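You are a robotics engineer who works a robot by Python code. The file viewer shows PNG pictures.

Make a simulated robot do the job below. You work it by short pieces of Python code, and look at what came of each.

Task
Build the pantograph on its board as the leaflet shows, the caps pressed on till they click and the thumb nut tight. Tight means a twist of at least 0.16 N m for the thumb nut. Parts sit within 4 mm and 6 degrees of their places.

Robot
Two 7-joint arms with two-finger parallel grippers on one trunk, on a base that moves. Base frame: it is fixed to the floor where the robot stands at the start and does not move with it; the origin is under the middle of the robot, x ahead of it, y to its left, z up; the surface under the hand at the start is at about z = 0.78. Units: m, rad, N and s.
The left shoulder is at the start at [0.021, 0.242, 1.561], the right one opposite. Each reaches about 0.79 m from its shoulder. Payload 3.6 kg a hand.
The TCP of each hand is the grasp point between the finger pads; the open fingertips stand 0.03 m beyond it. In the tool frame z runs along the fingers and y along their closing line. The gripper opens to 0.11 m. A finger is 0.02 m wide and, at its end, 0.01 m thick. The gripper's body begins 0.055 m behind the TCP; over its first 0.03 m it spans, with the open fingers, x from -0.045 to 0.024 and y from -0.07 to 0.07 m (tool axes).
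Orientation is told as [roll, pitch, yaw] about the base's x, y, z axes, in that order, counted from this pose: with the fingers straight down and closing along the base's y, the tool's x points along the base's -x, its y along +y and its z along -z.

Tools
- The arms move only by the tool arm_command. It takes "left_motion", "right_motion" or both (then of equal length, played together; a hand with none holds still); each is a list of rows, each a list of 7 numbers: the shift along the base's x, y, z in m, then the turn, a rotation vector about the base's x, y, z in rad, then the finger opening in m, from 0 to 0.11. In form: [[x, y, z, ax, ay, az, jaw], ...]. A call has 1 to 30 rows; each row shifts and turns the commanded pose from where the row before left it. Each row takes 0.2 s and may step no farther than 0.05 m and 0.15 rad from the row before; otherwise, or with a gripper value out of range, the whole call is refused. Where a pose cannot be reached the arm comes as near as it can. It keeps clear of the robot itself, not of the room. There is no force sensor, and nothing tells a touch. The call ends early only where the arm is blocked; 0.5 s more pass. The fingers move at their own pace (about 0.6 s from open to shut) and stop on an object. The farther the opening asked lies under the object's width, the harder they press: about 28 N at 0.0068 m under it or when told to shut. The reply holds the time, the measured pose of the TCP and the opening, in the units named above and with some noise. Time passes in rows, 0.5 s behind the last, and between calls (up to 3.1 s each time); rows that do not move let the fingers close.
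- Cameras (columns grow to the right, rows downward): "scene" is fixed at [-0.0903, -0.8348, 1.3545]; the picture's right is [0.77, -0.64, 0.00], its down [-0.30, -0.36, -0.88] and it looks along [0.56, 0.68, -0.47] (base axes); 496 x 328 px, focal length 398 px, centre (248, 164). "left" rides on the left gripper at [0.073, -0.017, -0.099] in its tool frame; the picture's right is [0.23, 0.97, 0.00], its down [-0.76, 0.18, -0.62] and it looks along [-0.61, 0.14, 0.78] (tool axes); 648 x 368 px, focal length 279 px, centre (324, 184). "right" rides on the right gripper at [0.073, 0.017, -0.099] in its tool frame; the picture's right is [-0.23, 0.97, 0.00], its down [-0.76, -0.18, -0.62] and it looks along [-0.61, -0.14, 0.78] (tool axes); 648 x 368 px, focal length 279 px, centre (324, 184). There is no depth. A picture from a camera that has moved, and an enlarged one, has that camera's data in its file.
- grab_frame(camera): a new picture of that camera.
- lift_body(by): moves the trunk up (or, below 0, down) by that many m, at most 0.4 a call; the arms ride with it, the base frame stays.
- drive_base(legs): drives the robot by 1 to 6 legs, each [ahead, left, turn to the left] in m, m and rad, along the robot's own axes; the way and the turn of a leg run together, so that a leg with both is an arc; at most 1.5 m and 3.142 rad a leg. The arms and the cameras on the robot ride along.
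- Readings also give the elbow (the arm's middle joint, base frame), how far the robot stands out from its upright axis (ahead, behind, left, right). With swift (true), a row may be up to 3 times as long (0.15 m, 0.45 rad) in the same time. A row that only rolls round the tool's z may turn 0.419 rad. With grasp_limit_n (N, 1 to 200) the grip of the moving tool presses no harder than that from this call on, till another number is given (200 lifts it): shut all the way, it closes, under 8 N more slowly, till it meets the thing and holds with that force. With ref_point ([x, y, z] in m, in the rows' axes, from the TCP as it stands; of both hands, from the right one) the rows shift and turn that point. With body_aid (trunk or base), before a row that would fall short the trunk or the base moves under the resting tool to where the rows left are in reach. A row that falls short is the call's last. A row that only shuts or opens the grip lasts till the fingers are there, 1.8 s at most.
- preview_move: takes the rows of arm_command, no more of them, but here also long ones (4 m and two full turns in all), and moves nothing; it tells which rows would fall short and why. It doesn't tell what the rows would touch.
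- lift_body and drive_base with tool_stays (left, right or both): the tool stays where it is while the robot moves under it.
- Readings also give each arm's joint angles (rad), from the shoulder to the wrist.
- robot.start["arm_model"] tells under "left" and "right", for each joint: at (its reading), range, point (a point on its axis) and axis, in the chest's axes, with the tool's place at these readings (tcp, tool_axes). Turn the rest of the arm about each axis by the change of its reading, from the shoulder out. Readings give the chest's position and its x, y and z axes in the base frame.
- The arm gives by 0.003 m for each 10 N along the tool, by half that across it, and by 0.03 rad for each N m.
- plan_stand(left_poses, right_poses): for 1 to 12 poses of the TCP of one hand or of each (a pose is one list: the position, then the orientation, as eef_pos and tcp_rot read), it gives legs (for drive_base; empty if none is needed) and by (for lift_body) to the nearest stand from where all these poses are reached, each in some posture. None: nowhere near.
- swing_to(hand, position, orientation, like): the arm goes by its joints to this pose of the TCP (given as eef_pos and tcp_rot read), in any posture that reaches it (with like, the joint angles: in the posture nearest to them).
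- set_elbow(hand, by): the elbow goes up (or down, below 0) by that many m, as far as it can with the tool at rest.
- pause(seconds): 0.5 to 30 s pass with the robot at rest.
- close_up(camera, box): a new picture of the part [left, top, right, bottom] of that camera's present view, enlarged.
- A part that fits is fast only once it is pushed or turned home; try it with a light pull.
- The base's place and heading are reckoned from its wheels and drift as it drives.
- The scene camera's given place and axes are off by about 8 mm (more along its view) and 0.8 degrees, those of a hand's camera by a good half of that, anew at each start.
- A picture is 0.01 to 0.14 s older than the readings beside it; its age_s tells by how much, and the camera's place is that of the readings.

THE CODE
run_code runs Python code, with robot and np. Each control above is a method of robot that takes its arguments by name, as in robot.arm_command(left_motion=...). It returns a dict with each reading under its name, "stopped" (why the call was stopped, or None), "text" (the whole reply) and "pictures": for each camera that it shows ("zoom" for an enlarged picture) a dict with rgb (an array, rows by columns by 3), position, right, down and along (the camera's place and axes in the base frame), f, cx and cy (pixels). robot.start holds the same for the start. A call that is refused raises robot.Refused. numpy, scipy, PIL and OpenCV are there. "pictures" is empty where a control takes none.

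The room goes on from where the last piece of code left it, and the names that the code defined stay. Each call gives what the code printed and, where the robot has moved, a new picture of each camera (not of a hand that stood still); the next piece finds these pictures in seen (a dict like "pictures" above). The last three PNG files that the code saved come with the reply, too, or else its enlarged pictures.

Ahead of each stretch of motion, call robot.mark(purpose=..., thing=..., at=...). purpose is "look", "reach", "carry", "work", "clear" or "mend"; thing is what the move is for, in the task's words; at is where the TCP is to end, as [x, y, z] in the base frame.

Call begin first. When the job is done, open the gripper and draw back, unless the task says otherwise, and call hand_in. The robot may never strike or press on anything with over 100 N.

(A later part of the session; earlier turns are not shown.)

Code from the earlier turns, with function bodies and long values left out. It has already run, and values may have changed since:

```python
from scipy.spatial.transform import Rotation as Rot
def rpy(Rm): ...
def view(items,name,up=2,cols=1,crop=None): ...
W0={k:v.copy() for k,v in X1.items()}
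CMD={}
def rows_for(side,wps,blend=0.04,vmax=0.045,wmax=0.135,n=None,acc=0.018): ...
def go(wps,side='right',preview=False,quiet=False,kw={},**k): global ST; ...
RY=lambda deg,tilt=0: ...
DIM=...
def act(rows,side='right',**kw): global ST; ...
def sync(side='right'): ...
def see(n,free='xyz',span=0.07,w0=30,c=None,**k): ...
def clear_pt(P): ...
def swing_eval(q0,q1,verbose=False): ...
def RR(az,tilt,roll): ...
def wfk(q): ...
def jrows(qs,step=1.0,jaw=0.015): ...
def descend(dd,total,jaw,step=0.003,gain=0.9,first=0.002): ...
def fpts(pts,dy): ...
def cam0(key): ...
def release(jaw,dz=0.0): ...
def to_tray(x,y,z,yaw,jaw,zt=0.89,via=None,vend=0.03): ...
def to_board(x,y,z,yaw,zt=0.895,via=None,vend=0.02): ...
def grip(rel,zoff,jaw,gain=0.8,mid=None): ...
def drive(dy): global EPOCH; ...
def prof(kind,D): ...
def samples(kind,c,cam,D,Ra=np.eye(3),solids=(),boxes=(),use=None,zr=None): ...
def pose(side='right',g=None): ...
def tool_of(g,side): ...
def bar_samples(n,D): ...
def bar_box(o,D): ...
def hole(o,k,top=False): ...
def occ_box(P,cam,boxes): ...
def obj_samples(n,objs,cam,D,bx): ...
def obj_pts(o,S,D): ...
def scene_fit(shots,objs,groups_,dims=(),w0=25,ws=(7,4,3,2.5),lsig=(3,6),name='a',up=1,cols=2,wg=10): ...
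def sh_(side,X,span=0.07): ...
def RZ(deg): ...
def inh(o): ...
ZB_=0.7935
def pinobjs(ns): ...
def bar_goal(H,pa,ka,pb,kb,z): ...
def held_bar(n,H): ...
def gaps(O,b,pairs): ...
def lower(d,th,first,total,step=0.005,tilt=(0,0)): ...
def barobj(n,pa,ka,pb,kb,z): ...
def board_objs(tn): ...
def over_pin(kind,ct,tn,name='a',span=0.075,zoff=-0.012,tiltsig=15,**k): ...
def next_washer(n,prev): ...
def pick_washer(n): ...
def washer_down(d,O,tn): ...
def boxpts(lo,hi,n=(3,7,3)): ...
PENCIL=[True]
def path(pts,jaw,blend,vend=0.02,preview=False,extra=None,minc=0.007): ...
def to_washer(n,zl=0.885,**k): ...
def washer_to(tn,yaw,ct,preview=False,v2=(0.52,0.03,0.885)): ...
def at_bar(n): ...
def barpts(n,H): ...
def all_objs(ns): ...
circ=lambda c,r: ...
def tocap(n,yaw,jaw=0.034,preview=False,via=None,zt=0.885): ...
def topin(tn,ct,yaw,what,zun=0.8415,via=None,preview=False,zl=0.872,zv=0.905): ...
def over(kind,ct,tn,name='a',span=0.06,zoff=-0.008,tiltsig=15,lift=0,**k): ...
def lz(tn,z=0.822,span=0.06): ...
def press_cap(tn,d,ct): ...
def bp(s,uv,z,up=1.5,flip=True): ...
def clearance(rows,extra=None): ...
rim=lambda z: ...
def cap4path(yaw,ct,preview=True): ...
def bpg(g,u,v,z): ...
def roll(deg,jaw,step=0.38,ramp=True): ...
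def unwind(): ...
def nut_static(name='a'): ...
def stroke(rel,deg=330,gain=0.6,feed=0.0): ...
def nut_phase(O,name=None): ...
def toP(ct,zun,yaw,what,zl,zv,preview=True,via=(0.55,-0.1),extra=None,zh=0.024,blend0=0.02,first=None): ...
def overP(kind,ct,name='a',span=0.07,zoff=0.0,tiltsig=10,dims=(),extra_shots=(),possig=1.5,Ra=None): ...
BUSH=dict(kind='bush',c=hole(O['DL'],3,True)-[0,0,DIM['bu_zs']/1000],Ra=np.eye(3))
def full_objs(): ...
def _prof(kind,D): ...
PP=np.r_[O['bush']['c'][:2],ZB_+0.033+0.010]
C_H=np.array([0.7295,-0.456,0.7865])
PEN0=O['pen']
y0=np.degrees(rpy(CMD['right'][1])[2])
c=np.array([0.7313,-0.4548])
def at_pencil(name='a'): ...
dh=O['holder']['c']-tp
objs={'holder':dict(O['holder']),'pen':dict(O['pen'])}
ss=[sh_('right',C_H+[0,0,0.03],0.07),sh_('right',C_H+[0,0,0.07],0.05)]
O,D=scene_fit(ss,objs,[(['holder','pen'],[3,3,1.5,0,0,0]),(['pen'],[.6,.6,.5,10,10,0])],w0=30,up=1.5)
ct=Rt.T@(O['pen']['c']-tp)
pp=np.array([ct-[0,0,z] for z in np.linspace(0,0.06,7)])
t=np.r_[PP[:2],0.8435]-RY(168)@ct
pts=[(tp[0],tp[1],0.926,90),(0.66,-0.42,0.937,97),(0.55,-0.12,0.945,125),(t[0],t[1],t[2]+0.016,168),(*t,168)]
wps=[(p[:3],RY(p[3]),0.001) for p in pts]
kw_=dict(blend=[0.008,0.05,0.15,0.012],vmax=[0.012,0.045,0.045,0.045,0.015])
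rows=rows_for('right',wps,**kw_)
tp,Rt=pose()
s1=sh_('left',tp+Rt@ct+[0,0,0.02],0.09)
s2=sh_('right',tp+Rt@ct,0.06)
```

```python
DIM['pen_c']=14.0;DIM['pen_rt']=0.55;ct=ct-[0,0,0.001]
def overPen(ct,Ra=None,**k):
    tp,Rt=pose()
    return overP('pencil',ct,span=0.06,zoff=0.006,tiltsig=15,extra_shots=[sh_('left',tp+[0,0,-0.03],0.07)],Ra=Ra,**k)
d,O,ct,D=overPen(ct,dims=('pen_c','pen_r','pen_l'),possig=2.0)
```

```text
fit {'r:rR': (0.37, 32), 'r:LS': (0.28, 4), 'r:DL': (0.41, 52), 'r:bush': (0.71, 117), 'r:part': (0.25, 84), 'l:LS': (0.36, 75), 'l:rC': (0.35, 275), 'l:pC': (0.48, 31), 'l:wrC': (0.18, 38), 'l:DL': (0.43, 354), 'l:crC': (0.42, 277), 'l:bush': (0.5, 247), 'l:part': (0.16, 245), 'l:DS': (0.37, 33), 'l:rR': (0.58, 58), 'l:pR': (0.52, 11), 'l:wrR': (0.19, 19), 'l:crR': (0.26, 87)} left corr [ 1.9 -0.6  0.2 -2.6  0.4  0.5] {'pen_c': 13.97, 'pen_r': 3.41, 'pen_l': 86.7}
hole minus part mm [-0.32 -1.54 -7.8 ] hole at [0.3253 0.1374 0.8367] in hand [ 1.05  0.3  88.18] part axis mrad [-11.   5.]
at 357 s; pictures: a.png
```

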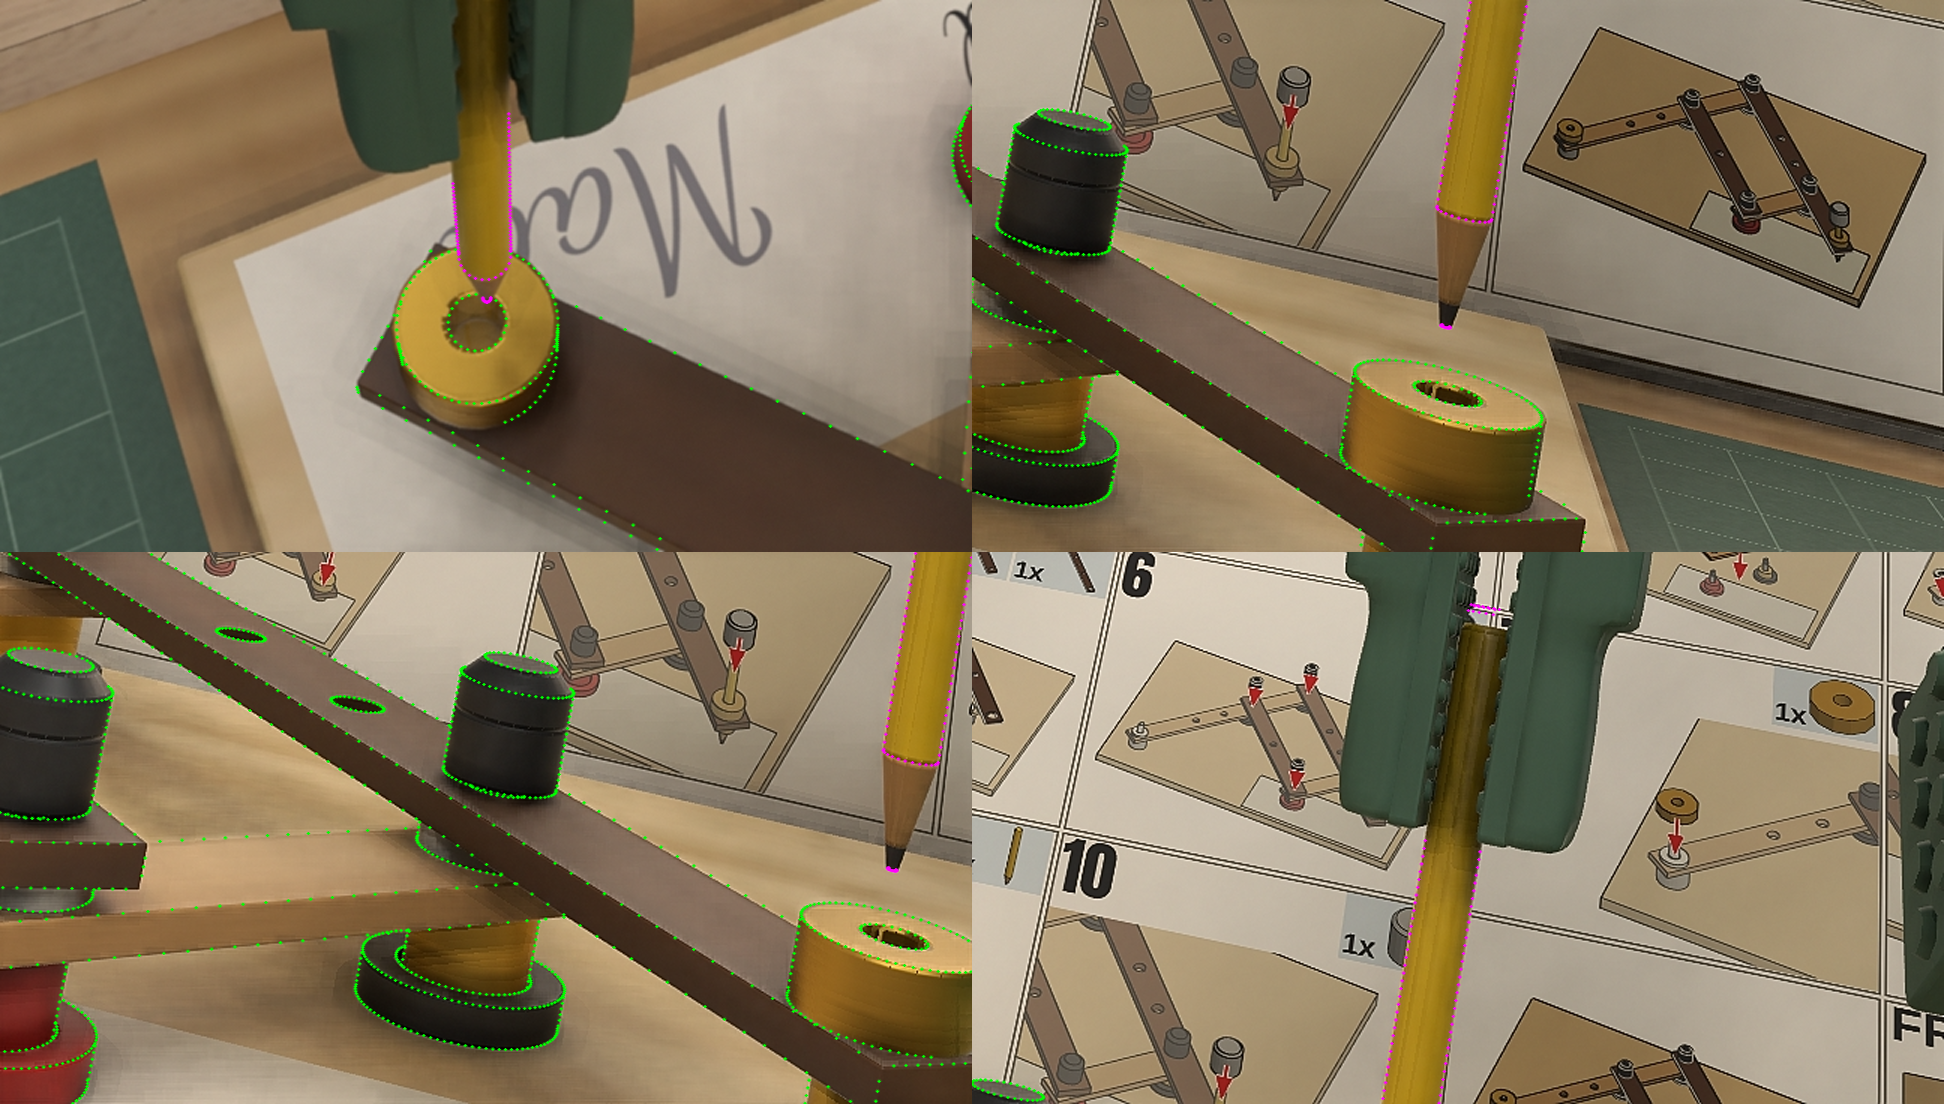

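```python
DIM['pen_r']=3.45
ax=O['part']['Ra'][:2,2];w=np.array([ax[1],-ax[0],0])*0.7;sh=d-np.cross(w,[0,0,-0.088])
act([[sh[0]*0.9,sh[1]*0.9,-0.006,w[0],w[1],0,0.001],[0,0,-0.007,0,0,0,0.001],[0,0,-0.006,0,0,0,0.001]])
d,O,ct,D=overPen(ct)
print('axis at bore mouth mm',((d-O['part']['Ra'][:,2]*d[2])*1000).round(2))
```

```text
t 358.4 gap 0.0059 q [-0.976, 2.347, 0.899, 1.925, 2.1, -1.33, -0.169] el [0.4989, -0.0622, 1.2226]
right at [0.3239 0.1377 0.9128] rpy [ -0.17  -0.2  168.24] err mm [-0.84  0.79 -1.15] err mrad [ 0.  -4.6  4.1]
fit {'r:DL': (0.54, 55), 'r:bush': (0.81, 133), 'r:part': (0.51, 74), 'l:LS': (0.34, 77), 'l:rC': (0.34, 287), 'l:pC': (0.29, 34), 'l:wrC': (0.26, 50), 'l:DL': (0.45, 399), 'l:crC': (0.42, 271), 'l:bush': (0.55, 287), 'l:part': (0.28, 235), 'l:DS': (0.38, 34), 'l:rR': (0.58, 61), 'l:pR': (0.46, 11), 'l:wrR': (0.19, 19), 'l:crR': (0.29, 86)} left corr [ 1.1 -1.   1.7 -3.3  0.8 -0.1] {}
hole minus part mm [ 1.01 -0.63 13.85] hole at [0.3254 0.1369 0.8379] in hand [ 0.82  0.35 88.81] part axis mrad [1. 0.]
axis at bore mouth mm [ 1.   -0.63  0.  ]
at 358 s; pictures: scene, right, a.png
```

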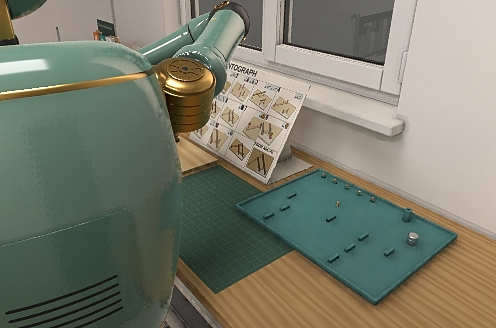

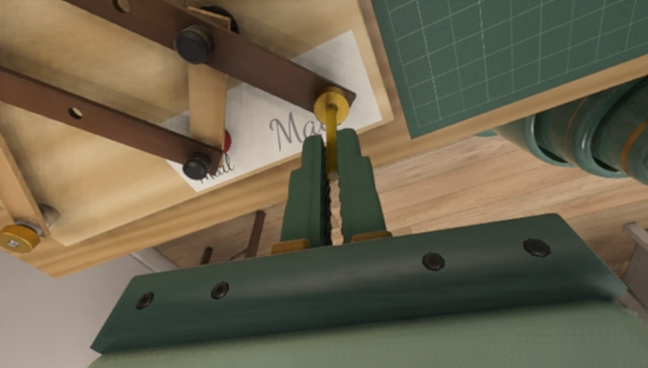

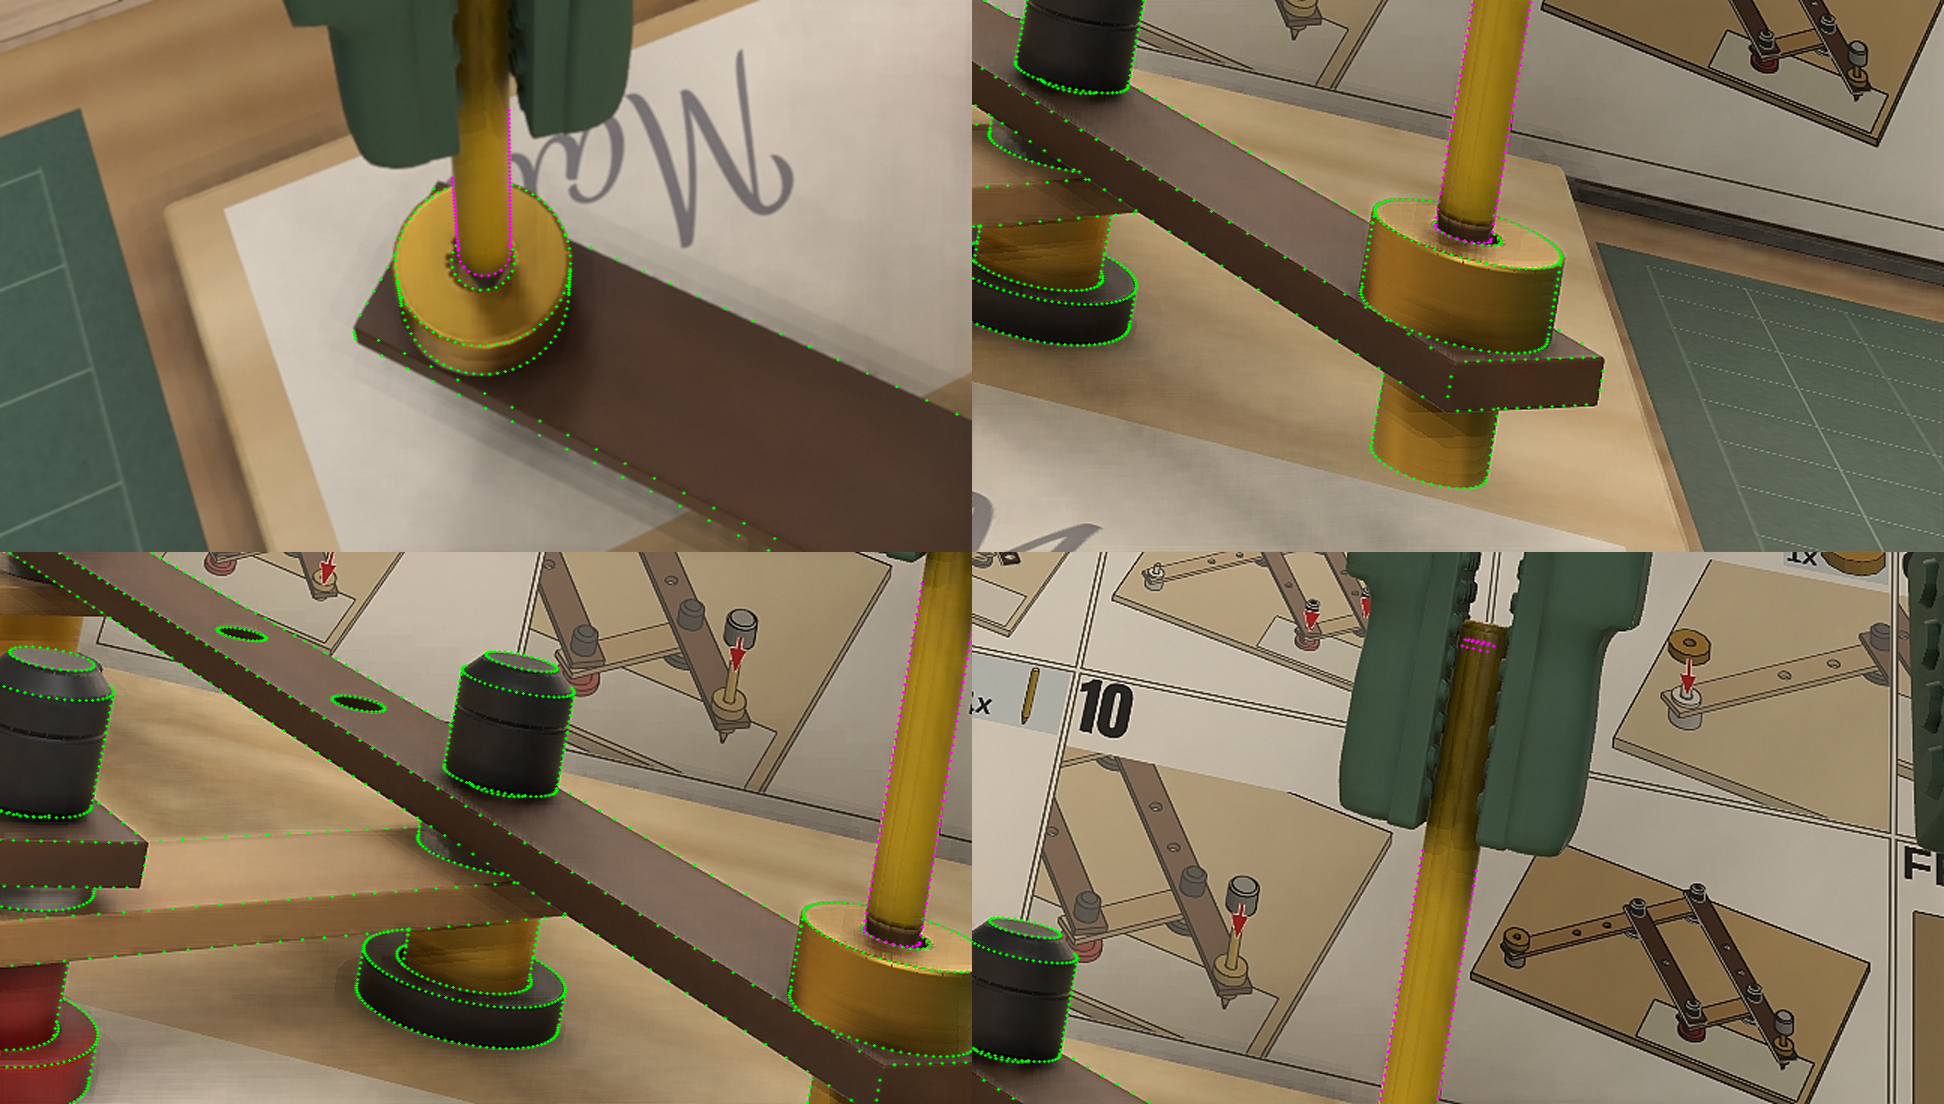

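```python
O2={k:dict(v) for k,v in O.items()};O2['part']['c']=O['part']['c']+[0.0007,0,0.0023];st=[k for k in O2 if k!='part'];tp,Rt=pose()
ss=[sh_('right',O2['part']['c']+[0,0,0.015],0.05),sh_('left',O2['part']['c']+[0,0,0.006],0.06),sh_('left',tp+[0,0,-0.03],0.07),sh_('right',tp+[0,0,-0.015],0.05)]
g=[(st,[1,1,1,0,0,3])]+[(['bush'],[.5,.5,.3,4,4,0]),(['DL'],[.5,.5,.2,0,2,3])]+[(['part'],[1,1,1,10,10,0])]
O2,D=scene_fit(ss,O2,g,up=1.5,lsig=(3,2),w0=6,wg=4,ws=(4,3,2.5,2.5))
d=O2['bush']['c']+O2['bush']['Ra']@[0,0,DIM['bu_h']/1000]-O2['part']['c'];print(d*1000,O2['part']['Ra'][:2,2],O2['bush']['Ra'][:2,2],Rt.T@(O2['part']['c']-tp),'tip over board',O2['part']['c'][2]-O2['rC']['c'][2])
```

```text
fit {'r:DL': (0.9, 37), 'r:bush': (0.76, 154), 'r:part': (0.68, 133), 'l:LS': (0.36, 13), 'l:rC': (0.36, 103), 'l:pC': (0.19, 12), 'l:wrC': (0.24, 19), 'l:DL': (0.65, 139), 'l:crC': (0.37, 148), 'l:bush': (0.51, 177), 'l:part': (0.28, 148)} left corr [ 1.5 -1.1  2.3 -1.4  1.   0.4] {}
[ 0.2577 -0.5561 11.6262] [-0.0032 -0.0018] [-0.005  -0.0007] [0.0019 0.0003 0.086 ] tip over board 0.031523435694835844
at 358 s; pictures: a.png
```

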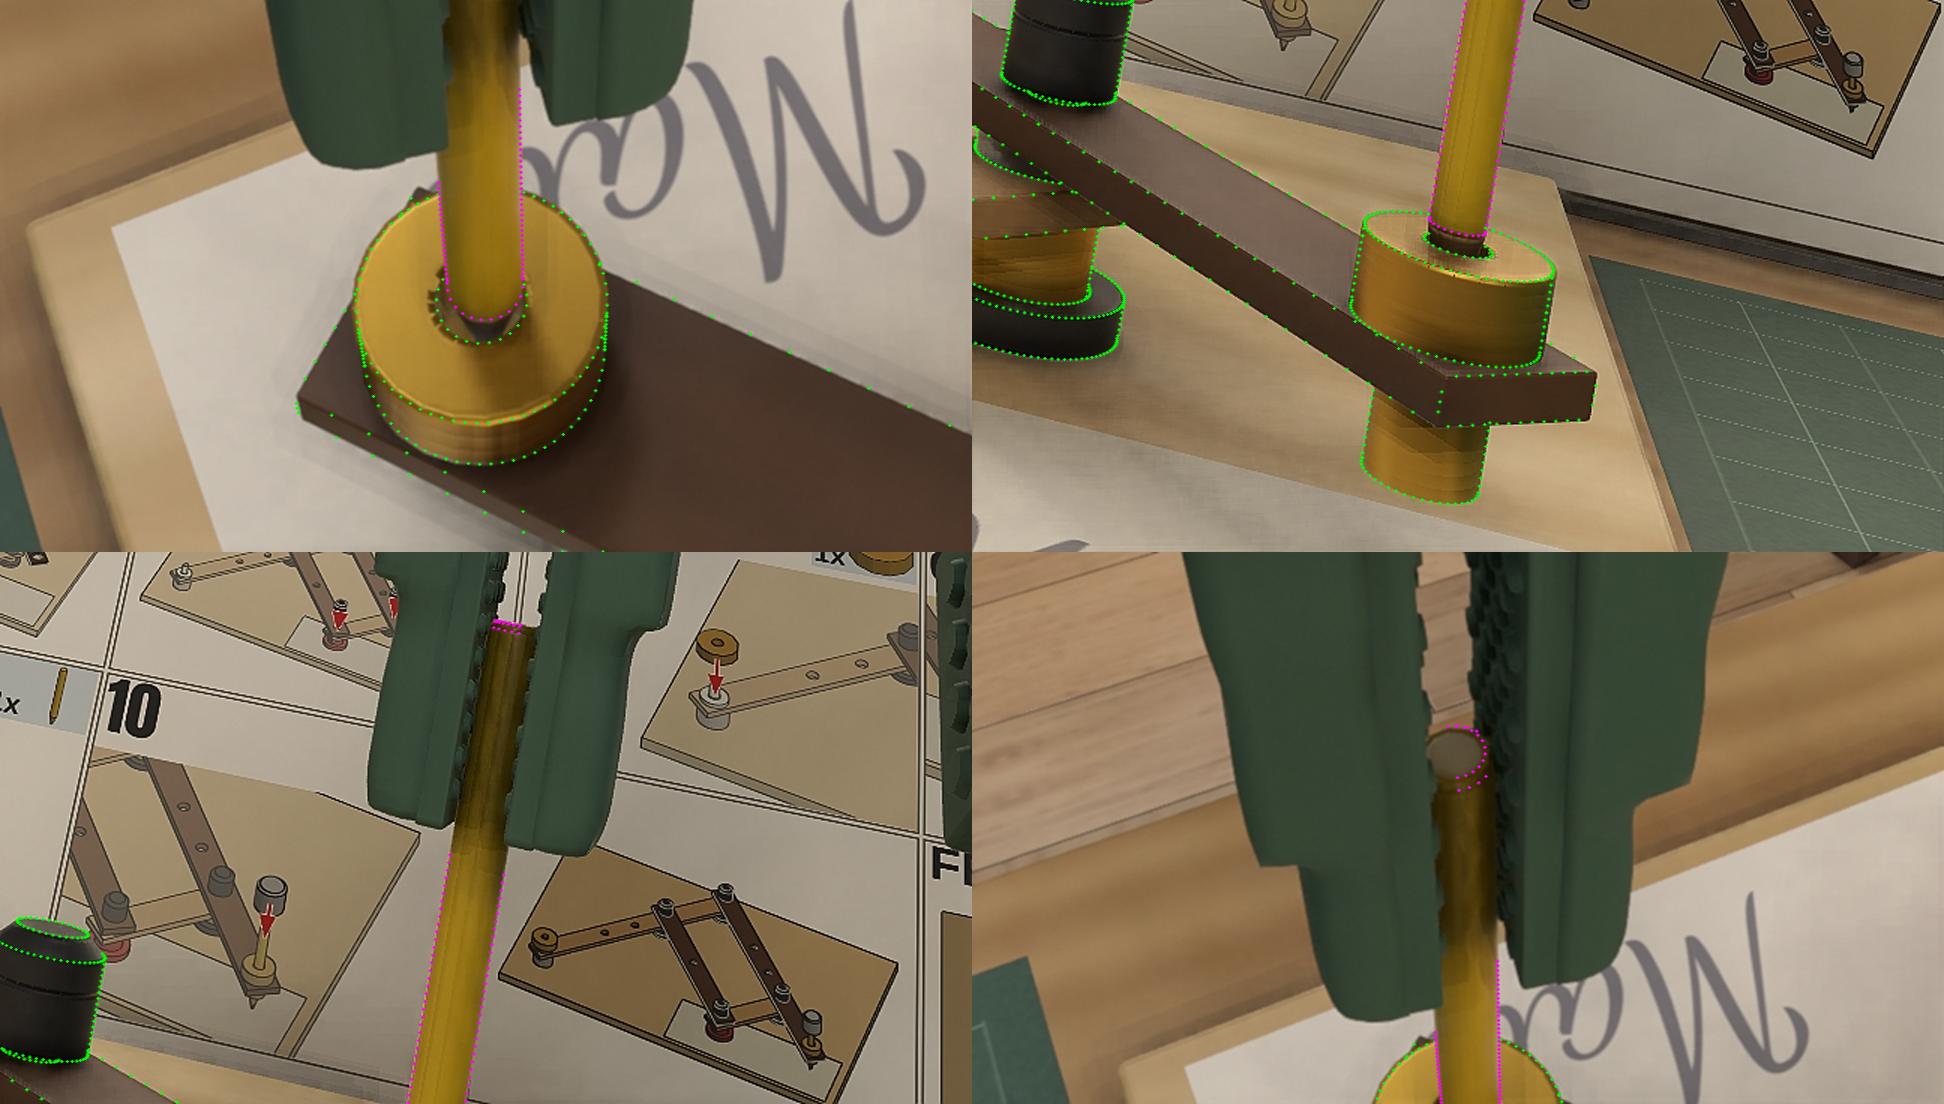

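```python
def penfit(Oin,dz,name='a',held=True):
    O2={k:dict(v) for k,v in Oin.items()};O2['part']['c']=Oin['part']['c']+[0,0,dz];O2['part']['held']=False;st=[k for k in O2 if k!='part'];tp,Rt=pose()
    ss=[sh_('right',O2['bush']['c']+[0,0,0.035],0.06),sh_('left',O2['bush']['c']+[0,0,0.012],0.07),sh_('left',O2['part']['c']+[0,0,0.062],0.07),sh_('left',np.r_[W0['rC'][:2],0.82],0.06)]
    g=[(list(O2),[2,2,2,0,0,3])]+[(['bush'],[.8,.8,.5,8,8,0]),(['DL'],[.6,.6,.3,0,4,5])]+[(['part'],[1,1,1,15,15,0])]
    O2,D=scene_fit(ss,O2,g,up=1.5,lsig=(3,2),w0=20,wg=4,ws=(5,3,2.5,2.5),name=name)
    m=O2['bush']['c']+O2['bush']['Ra']@[0,0,DIM['bu_h']/1000];dd=m-O2['part']['c'];off=dd-O2['part']['Ra'][:,2]*dd[2];top=O2['part']['c']+O2['part']['Ra'][:,2]*0.084
    print('bore minus axis',(off*1000).round(2),'lean',(O2['part']['Ra'][:2,2]*1000).round(0),'bush lean',(O2['bush']['Ra'][:2,2]*1000).round(0),'tip over board',round((O2['part']['c'][2]-O2['rC']['c'][2])*1000,2),'bar',round((hole(O2['DL'],3,True)[2]-O2['rC']['c'][2])*1000,2),'top',top,'top rel tcp',((top-tp)*1000).round(2));return O2,off
act([[d[0]*0.8,d[1]*0.8,-0.002,0,0,0,0.001]]+[[0,0,-0.005,0,0,0,0.001]]*4)
O3,off=penfit(O2,-0.022)
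```

```text
t 359.9 gap 0.0059 q [-1.031, 2.374, 0.86, 1.899, 2.033, -1.248, -0.19] el [0.4926, -0.0591, 1.2172]
right at [0.3253 0.1382 0.8893] rpy [ -0.16  -0.22 168.18] err mm [ 0.31  1.78 -2.62] err mrad [-0.1 -4.3  3.2]
fit {'r:DL': (0.48, 37), 'r:bush': (0.51, 85), 'r:part': (0.33, 36), 'l:LS': (0.32, 87), 'l:rC': (0.35, 309), 'l:pC': (0.23, 45), 'l:wrC': (0.21, 58), 'l:DL': (0.46, 428), 'l:crC': (0.34, 267), 'l:bush': (0.53, 354), 'l:part': (0.36, 165), 'l:DS': (0.4, 32), 'l:rR': (0.52, 57), 'l:pR': (0.53, 11), 'l:wrR': (0.26, 18), 'l:crR': (0.27, 82)} left corr [ 2.   0.2  0.1 -2.4 -0.  -0.5] {}
bore minus axis [0.66 0.19 0.  ] lean [-6. -5.] bush lean [-3. -3.] tip over board 9.58 bar 33.21 top [0.3254 0.1379 0.8867] top rel tcp [ 0.06 -0.28 -2.64]
at 360 s; pictures: scene, right, a.png
```

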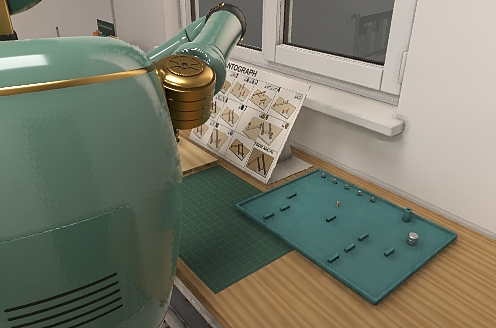

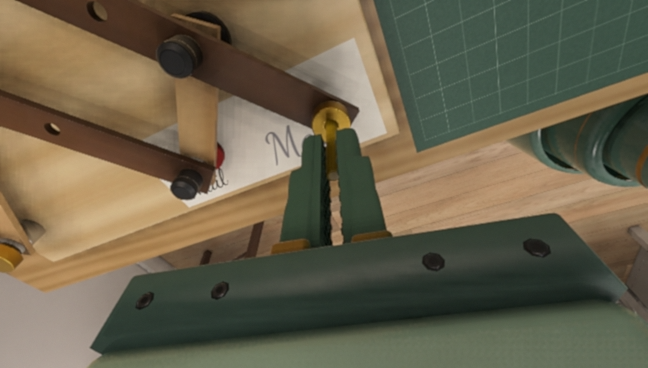

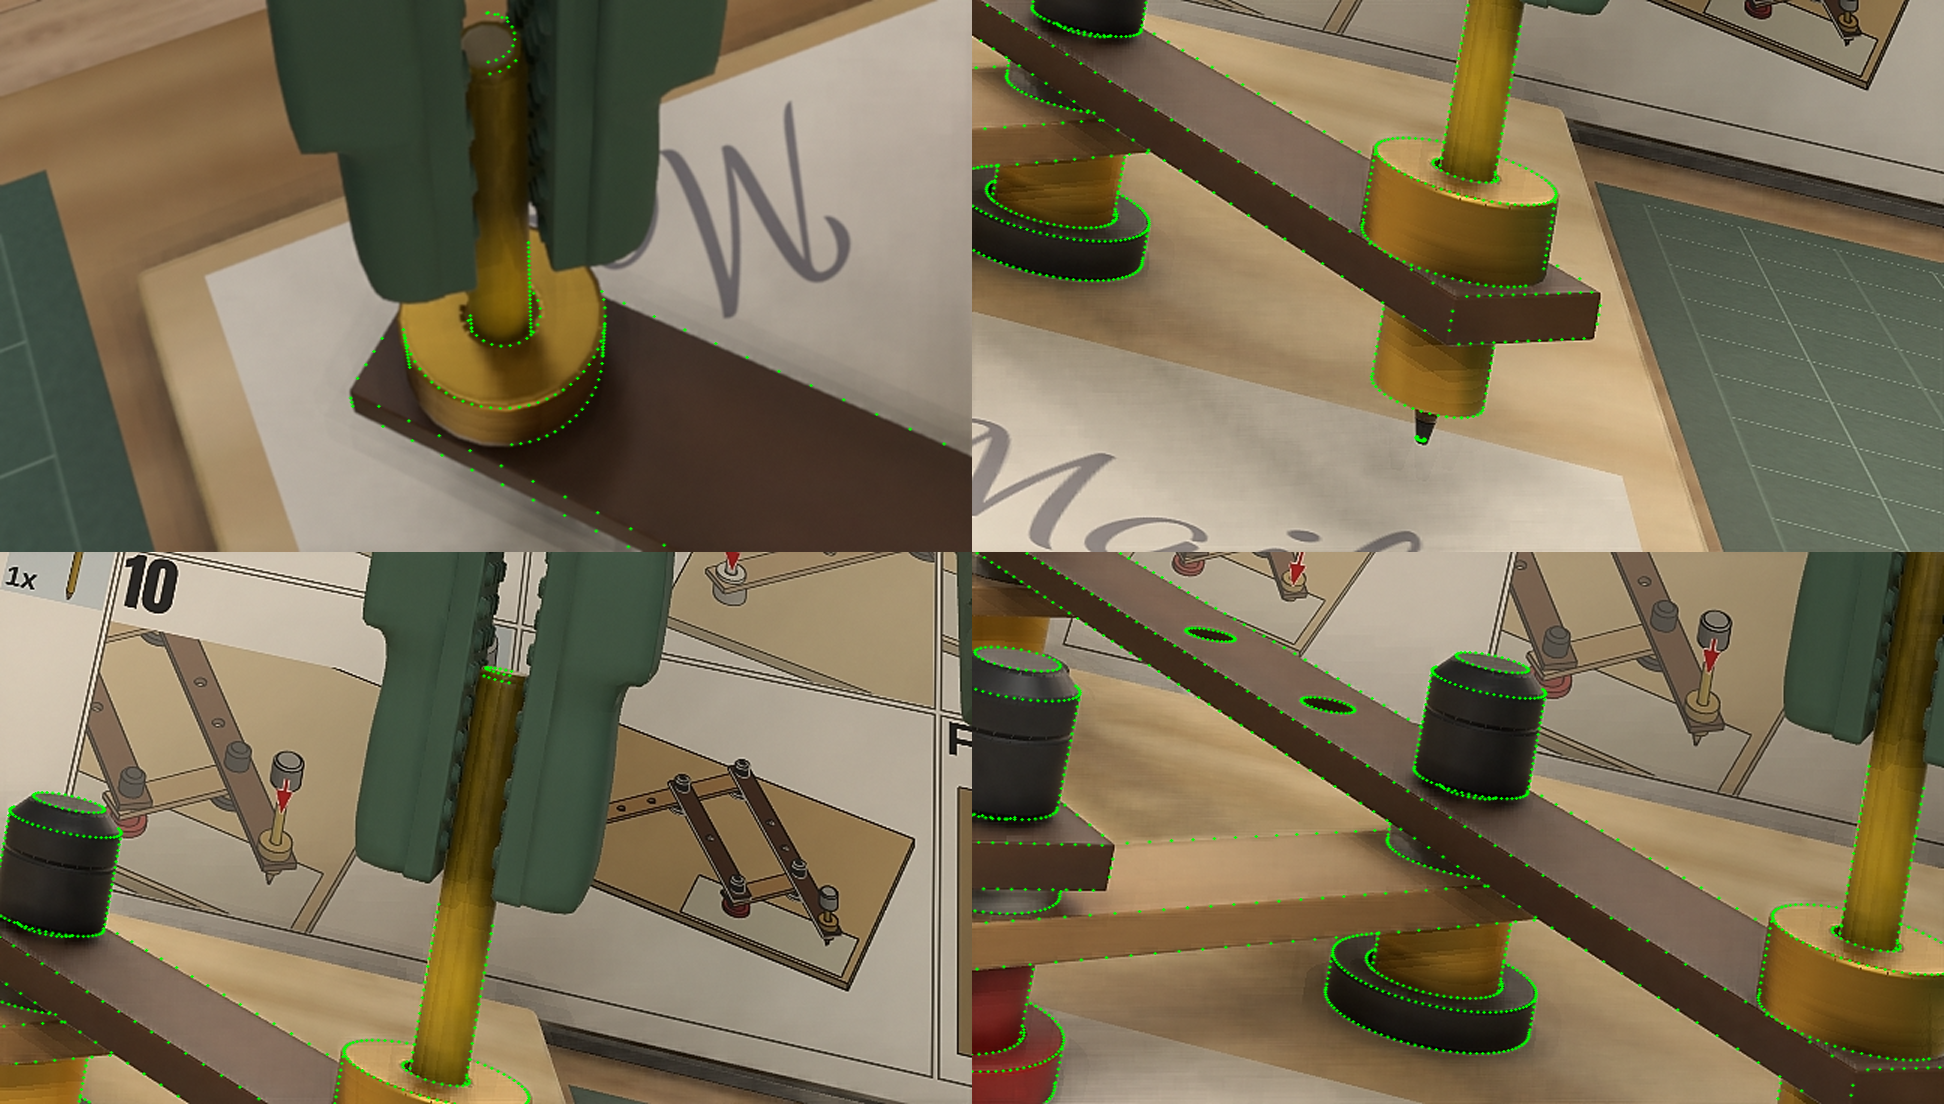

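```python
act([[0,0,-0.0045,0,0,0,0.001],[0,0,-0.0037,0,0,0,0.001]])
O4,off=penfit(O3,-0.0085,name='b')
robot.mark(purpose='clear',thing='pencil',at=[0.325,0.138,0.92])
release(0.024)
O5,off=penfit(O4,-0.0007)
```

```text
t 360.8 gap 0.0059 q [-1.051, 2.379, 0.855, 1.89, 2.014, -1.23, -0.192] el [0.4903, -0.0526, 1.2124]
right at [0.3249 0.1385 0.8821] rpy [ -0.19  -0.19 168.23] err mm [-0.11  2.03 -1.72] err mrad [ 0.3 -4.8  4. ]
fit {'r:DL': (0.33, 36), 'r:bush': (0.59, 54), 'r:part': (0.61, 34), 'l:LS': (0.35, 94), 'l:rC': (0.35, 404), 'l:pC': (0.24, 50), 'l:wrC': (0.22, 62), 'l:DL': (0.47, 451), 'l:crC': (0.43, 276), 'l:bush': (0.54, 369), 'l:part': (0.29, 138), 'l:DS': (0.43, 33), 'l:rR': (0.41, 60), 'l:pR': (0.42, 11), 'l:wrR': (0.19, 19), 'l:crR': (0.33, 84)} left corr [ 1.2  0.1 -0.4 -2.2 -0.3 -0.5] {}
bore minus axis [ 0.8  -0.17  0.  ] lean [ 0. -9.] bush lean [ 1. -3.] tip over board 1.64 bar 33.29 top [0.3249 0.1383 0.8783] top rel tcp [ 0.03 -0.22 -3.72]
t 361.4 gap 0.0241 q [-1.051, 2.381, 0.855, 1.888, 2.014, -1.23, -0.192] el [0.4924, -0.0544, 1.2134]
right at [0.3246 0.1387 0.8819] rpy [ -0.11  -0.2  168.22] err mm [-0.39  2.25 -1.89] err mrad [-1.  -4.5  3.9]
fit {'r:DL': (0.5, 39), 'r:bush': (0.55, 94), 'r:part': (0.23, 139), 'l:LS': (0.31, 94), 'l:rC': (0.33, 406), 'l:pC': (0.32, 50), 'l:wrC': (0.25, 62), 'l:DL': (0.46, 446), 'l:crC': (0.43, 271), 'l:bush': (0.49, 385), 'l:part': (0.24, 293), 'l:DS': (0.42, 34), 'l:rR': (0.48, 61), 'l:pR': (0.45, 11), 'l:wrR': (0.23, 19), 'l:crR': (0.34, 85)} left corr [ 1.5 -0.  -0.  -2.6 -0.1 -0.3] {}
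bore minus axis [ 0.49 -0.12  0.  ] lean [ 6. -0.] bush lean [ 0. -8.] tip over board 0.78 bar 33.36 top [0.3254 0.1386 0.8778] top rel tcp [ 0.82 -0.1  -4.07]
at 361 s; pictures: scene, right, b.png, a.png
```

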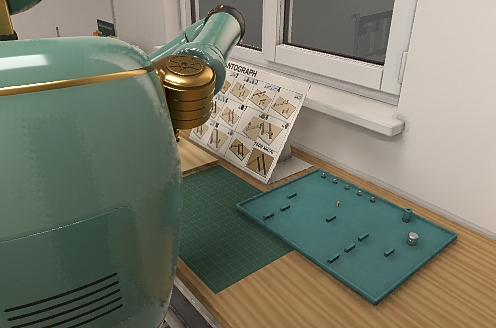

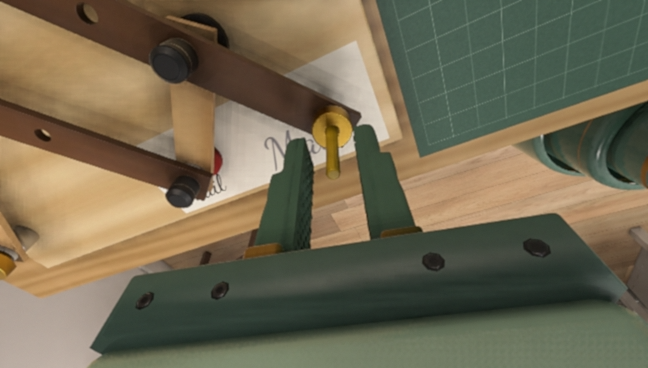

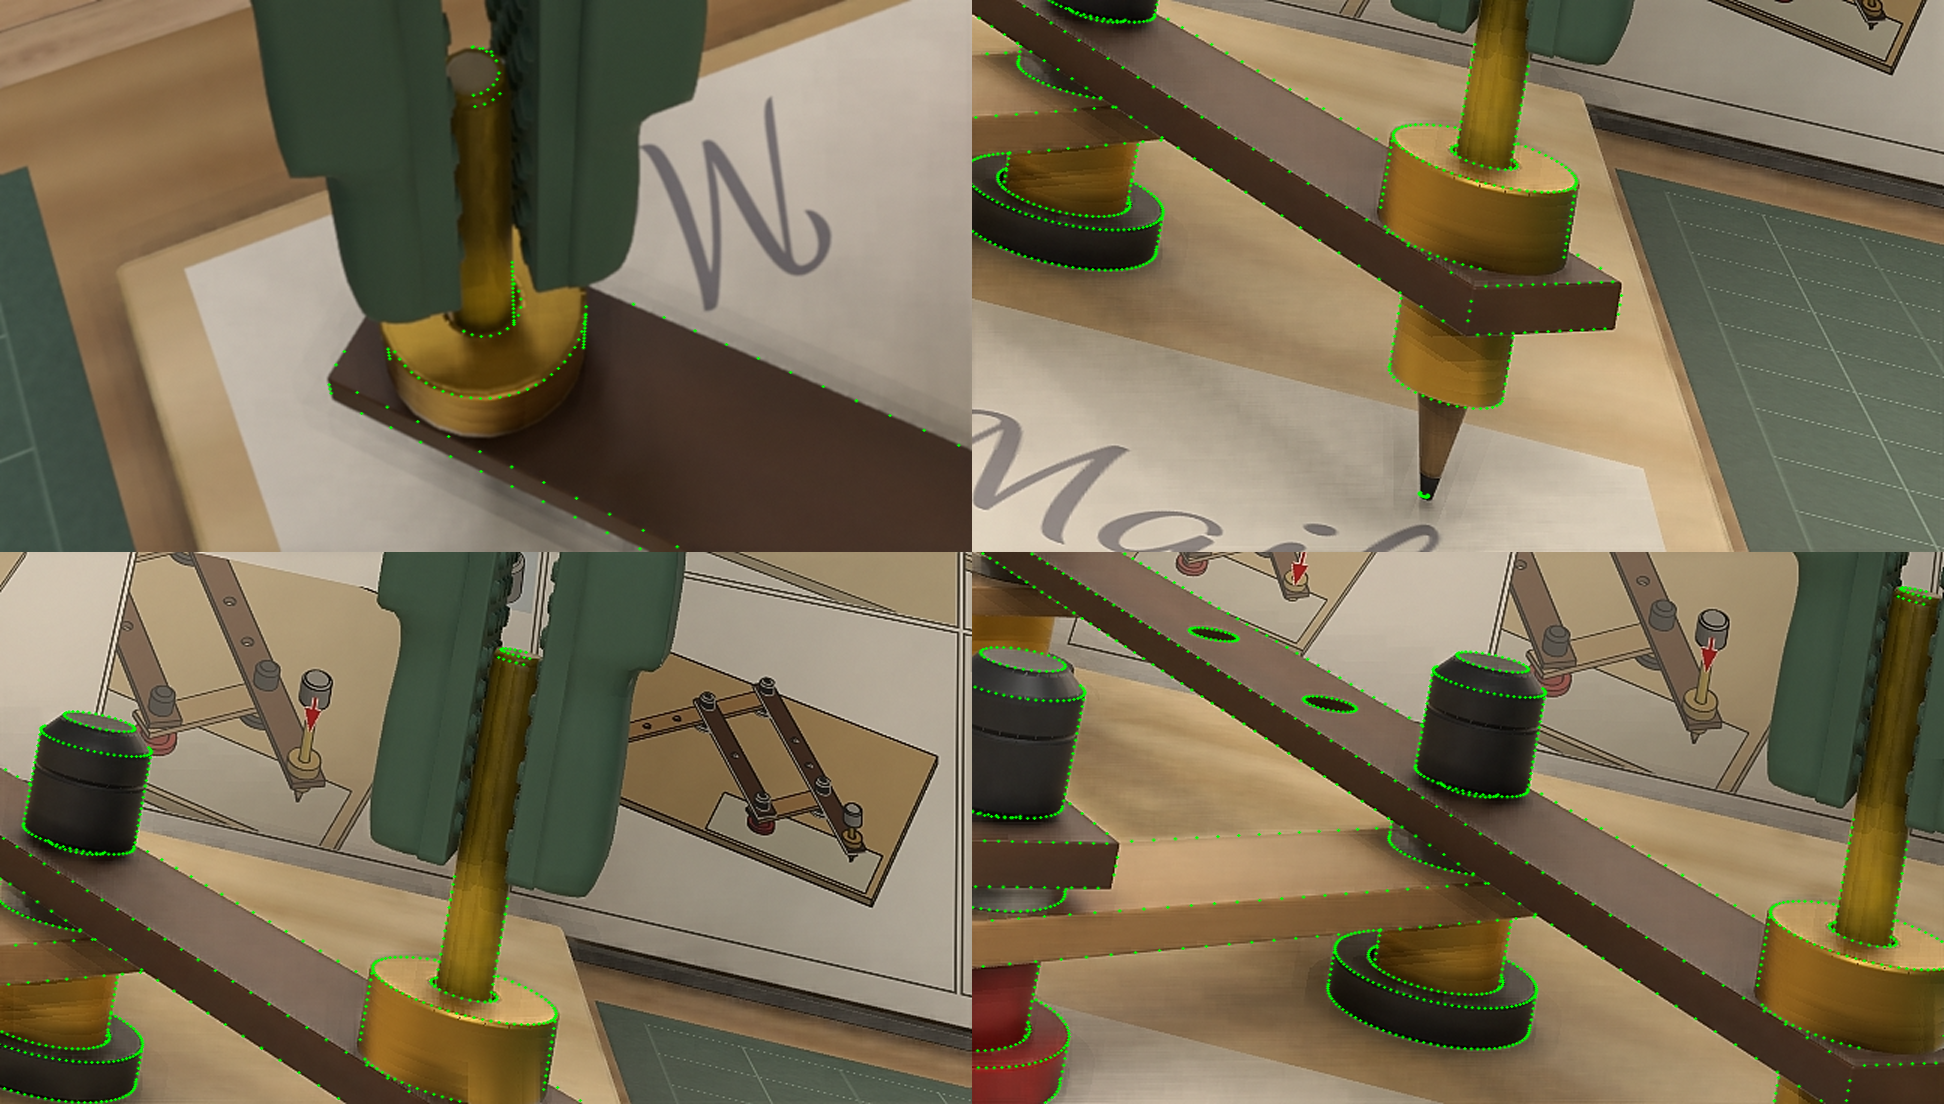

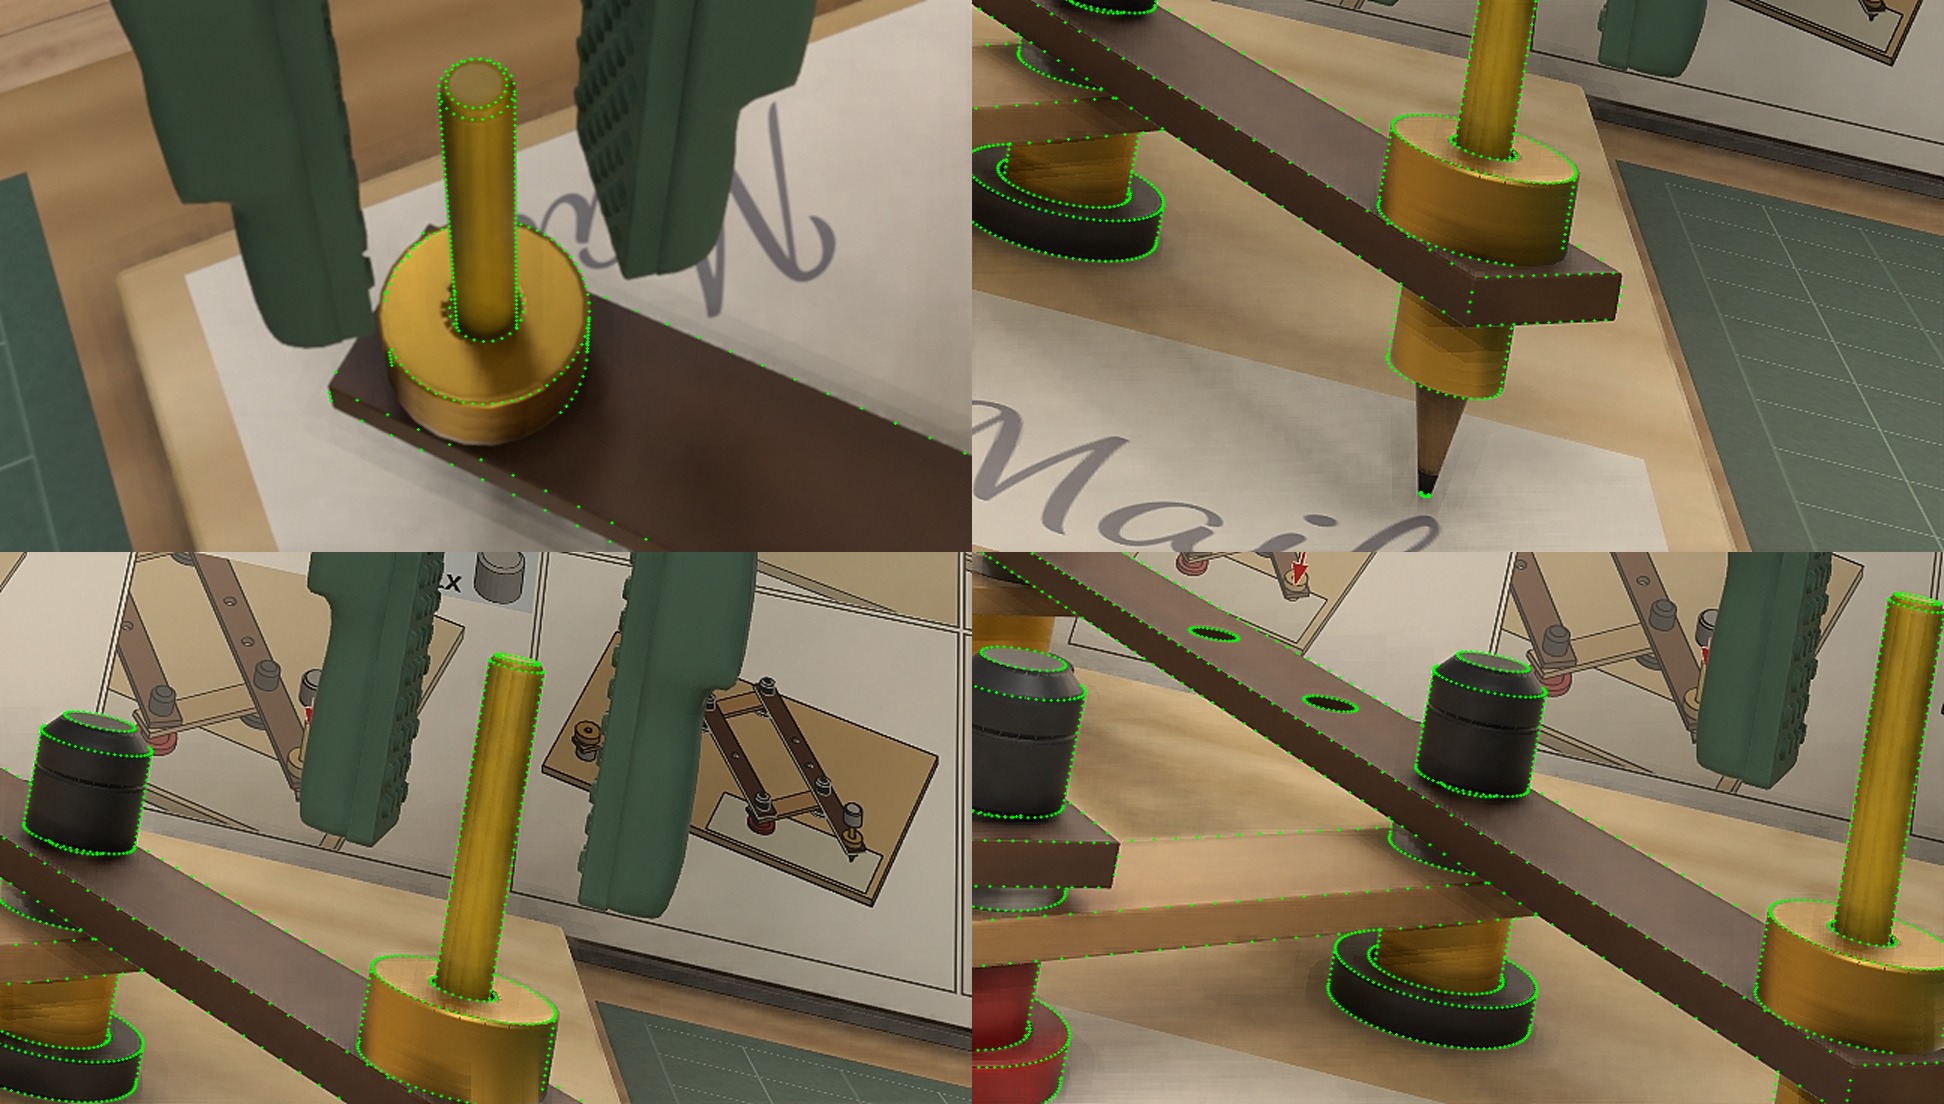

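```python
PEN=dict(O5['part']);PEN['c']=PEN['c']-[0,0,O5['rC']['c'][2]-ZB_];BUSH['c'][:2]=O5['bush']['c'][:2]
tp=CMD['right'][0];y0=np.degrees(rpy(CMD['right'][1])[2]);W0['weight'][:2]=[0.659,-0.509];c=W0['weight']
pts=[(tp[0],tp[1],0.928,y0),(0.55,-0.14,0.92,135),(c[0],c[1],0.875,100),(c[0],c[1],0.8215,100)]
wps=[(p[:3],RY(p[3]),j) for p,j in zip(pts,(0.028,0.038,0.038,0.038))];kw_=dict(blend=[0.008,0.15,0.025],vmax=[0.03,0.045,0.045,0.02])
rows=rows_for('right',wps,**kw_);cl=clearance(rows);print(len(rows),cl);assert min(cl.values())>0.012
robot.mark(purpose='reach',thing='steel weight',at=[float(c[0]),float(c[1]),0.8215])
r=go(wps,**kw_);assert r is not None
f=see('weight',span=0.07);view(f['items'],'a',up=2)
```

```text
23 {'leaflet': 0.074, 'sill': 0.105, 'pencil': 9, 'left': 0.11, 'wall': np.float64(0.096)}
t 366.4 rows 23 gap 0.0381 q [-0.569, 0.443, 1.703, 1.384, 1.581, -2.332, -0.986] el [0.379, -0.4614, 0.9547] chest [0.013, -0.2232, 1.1517]
right at [ 0.66   -0.5068  0.8202] rpy [ -0.15   0.2  100.04] err mm [ 1.04  2.18 -1.26] err mrad [-2.9 -3.3  0.8]
weight [ 0.6606 -0.5079  0.7864] map err [ 1.64  1.14 -0.08] rel to tcp [  0.59  -1.04 -33.83] med 0.3 188
at 366 s; pictures: scene, right, a.png
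```

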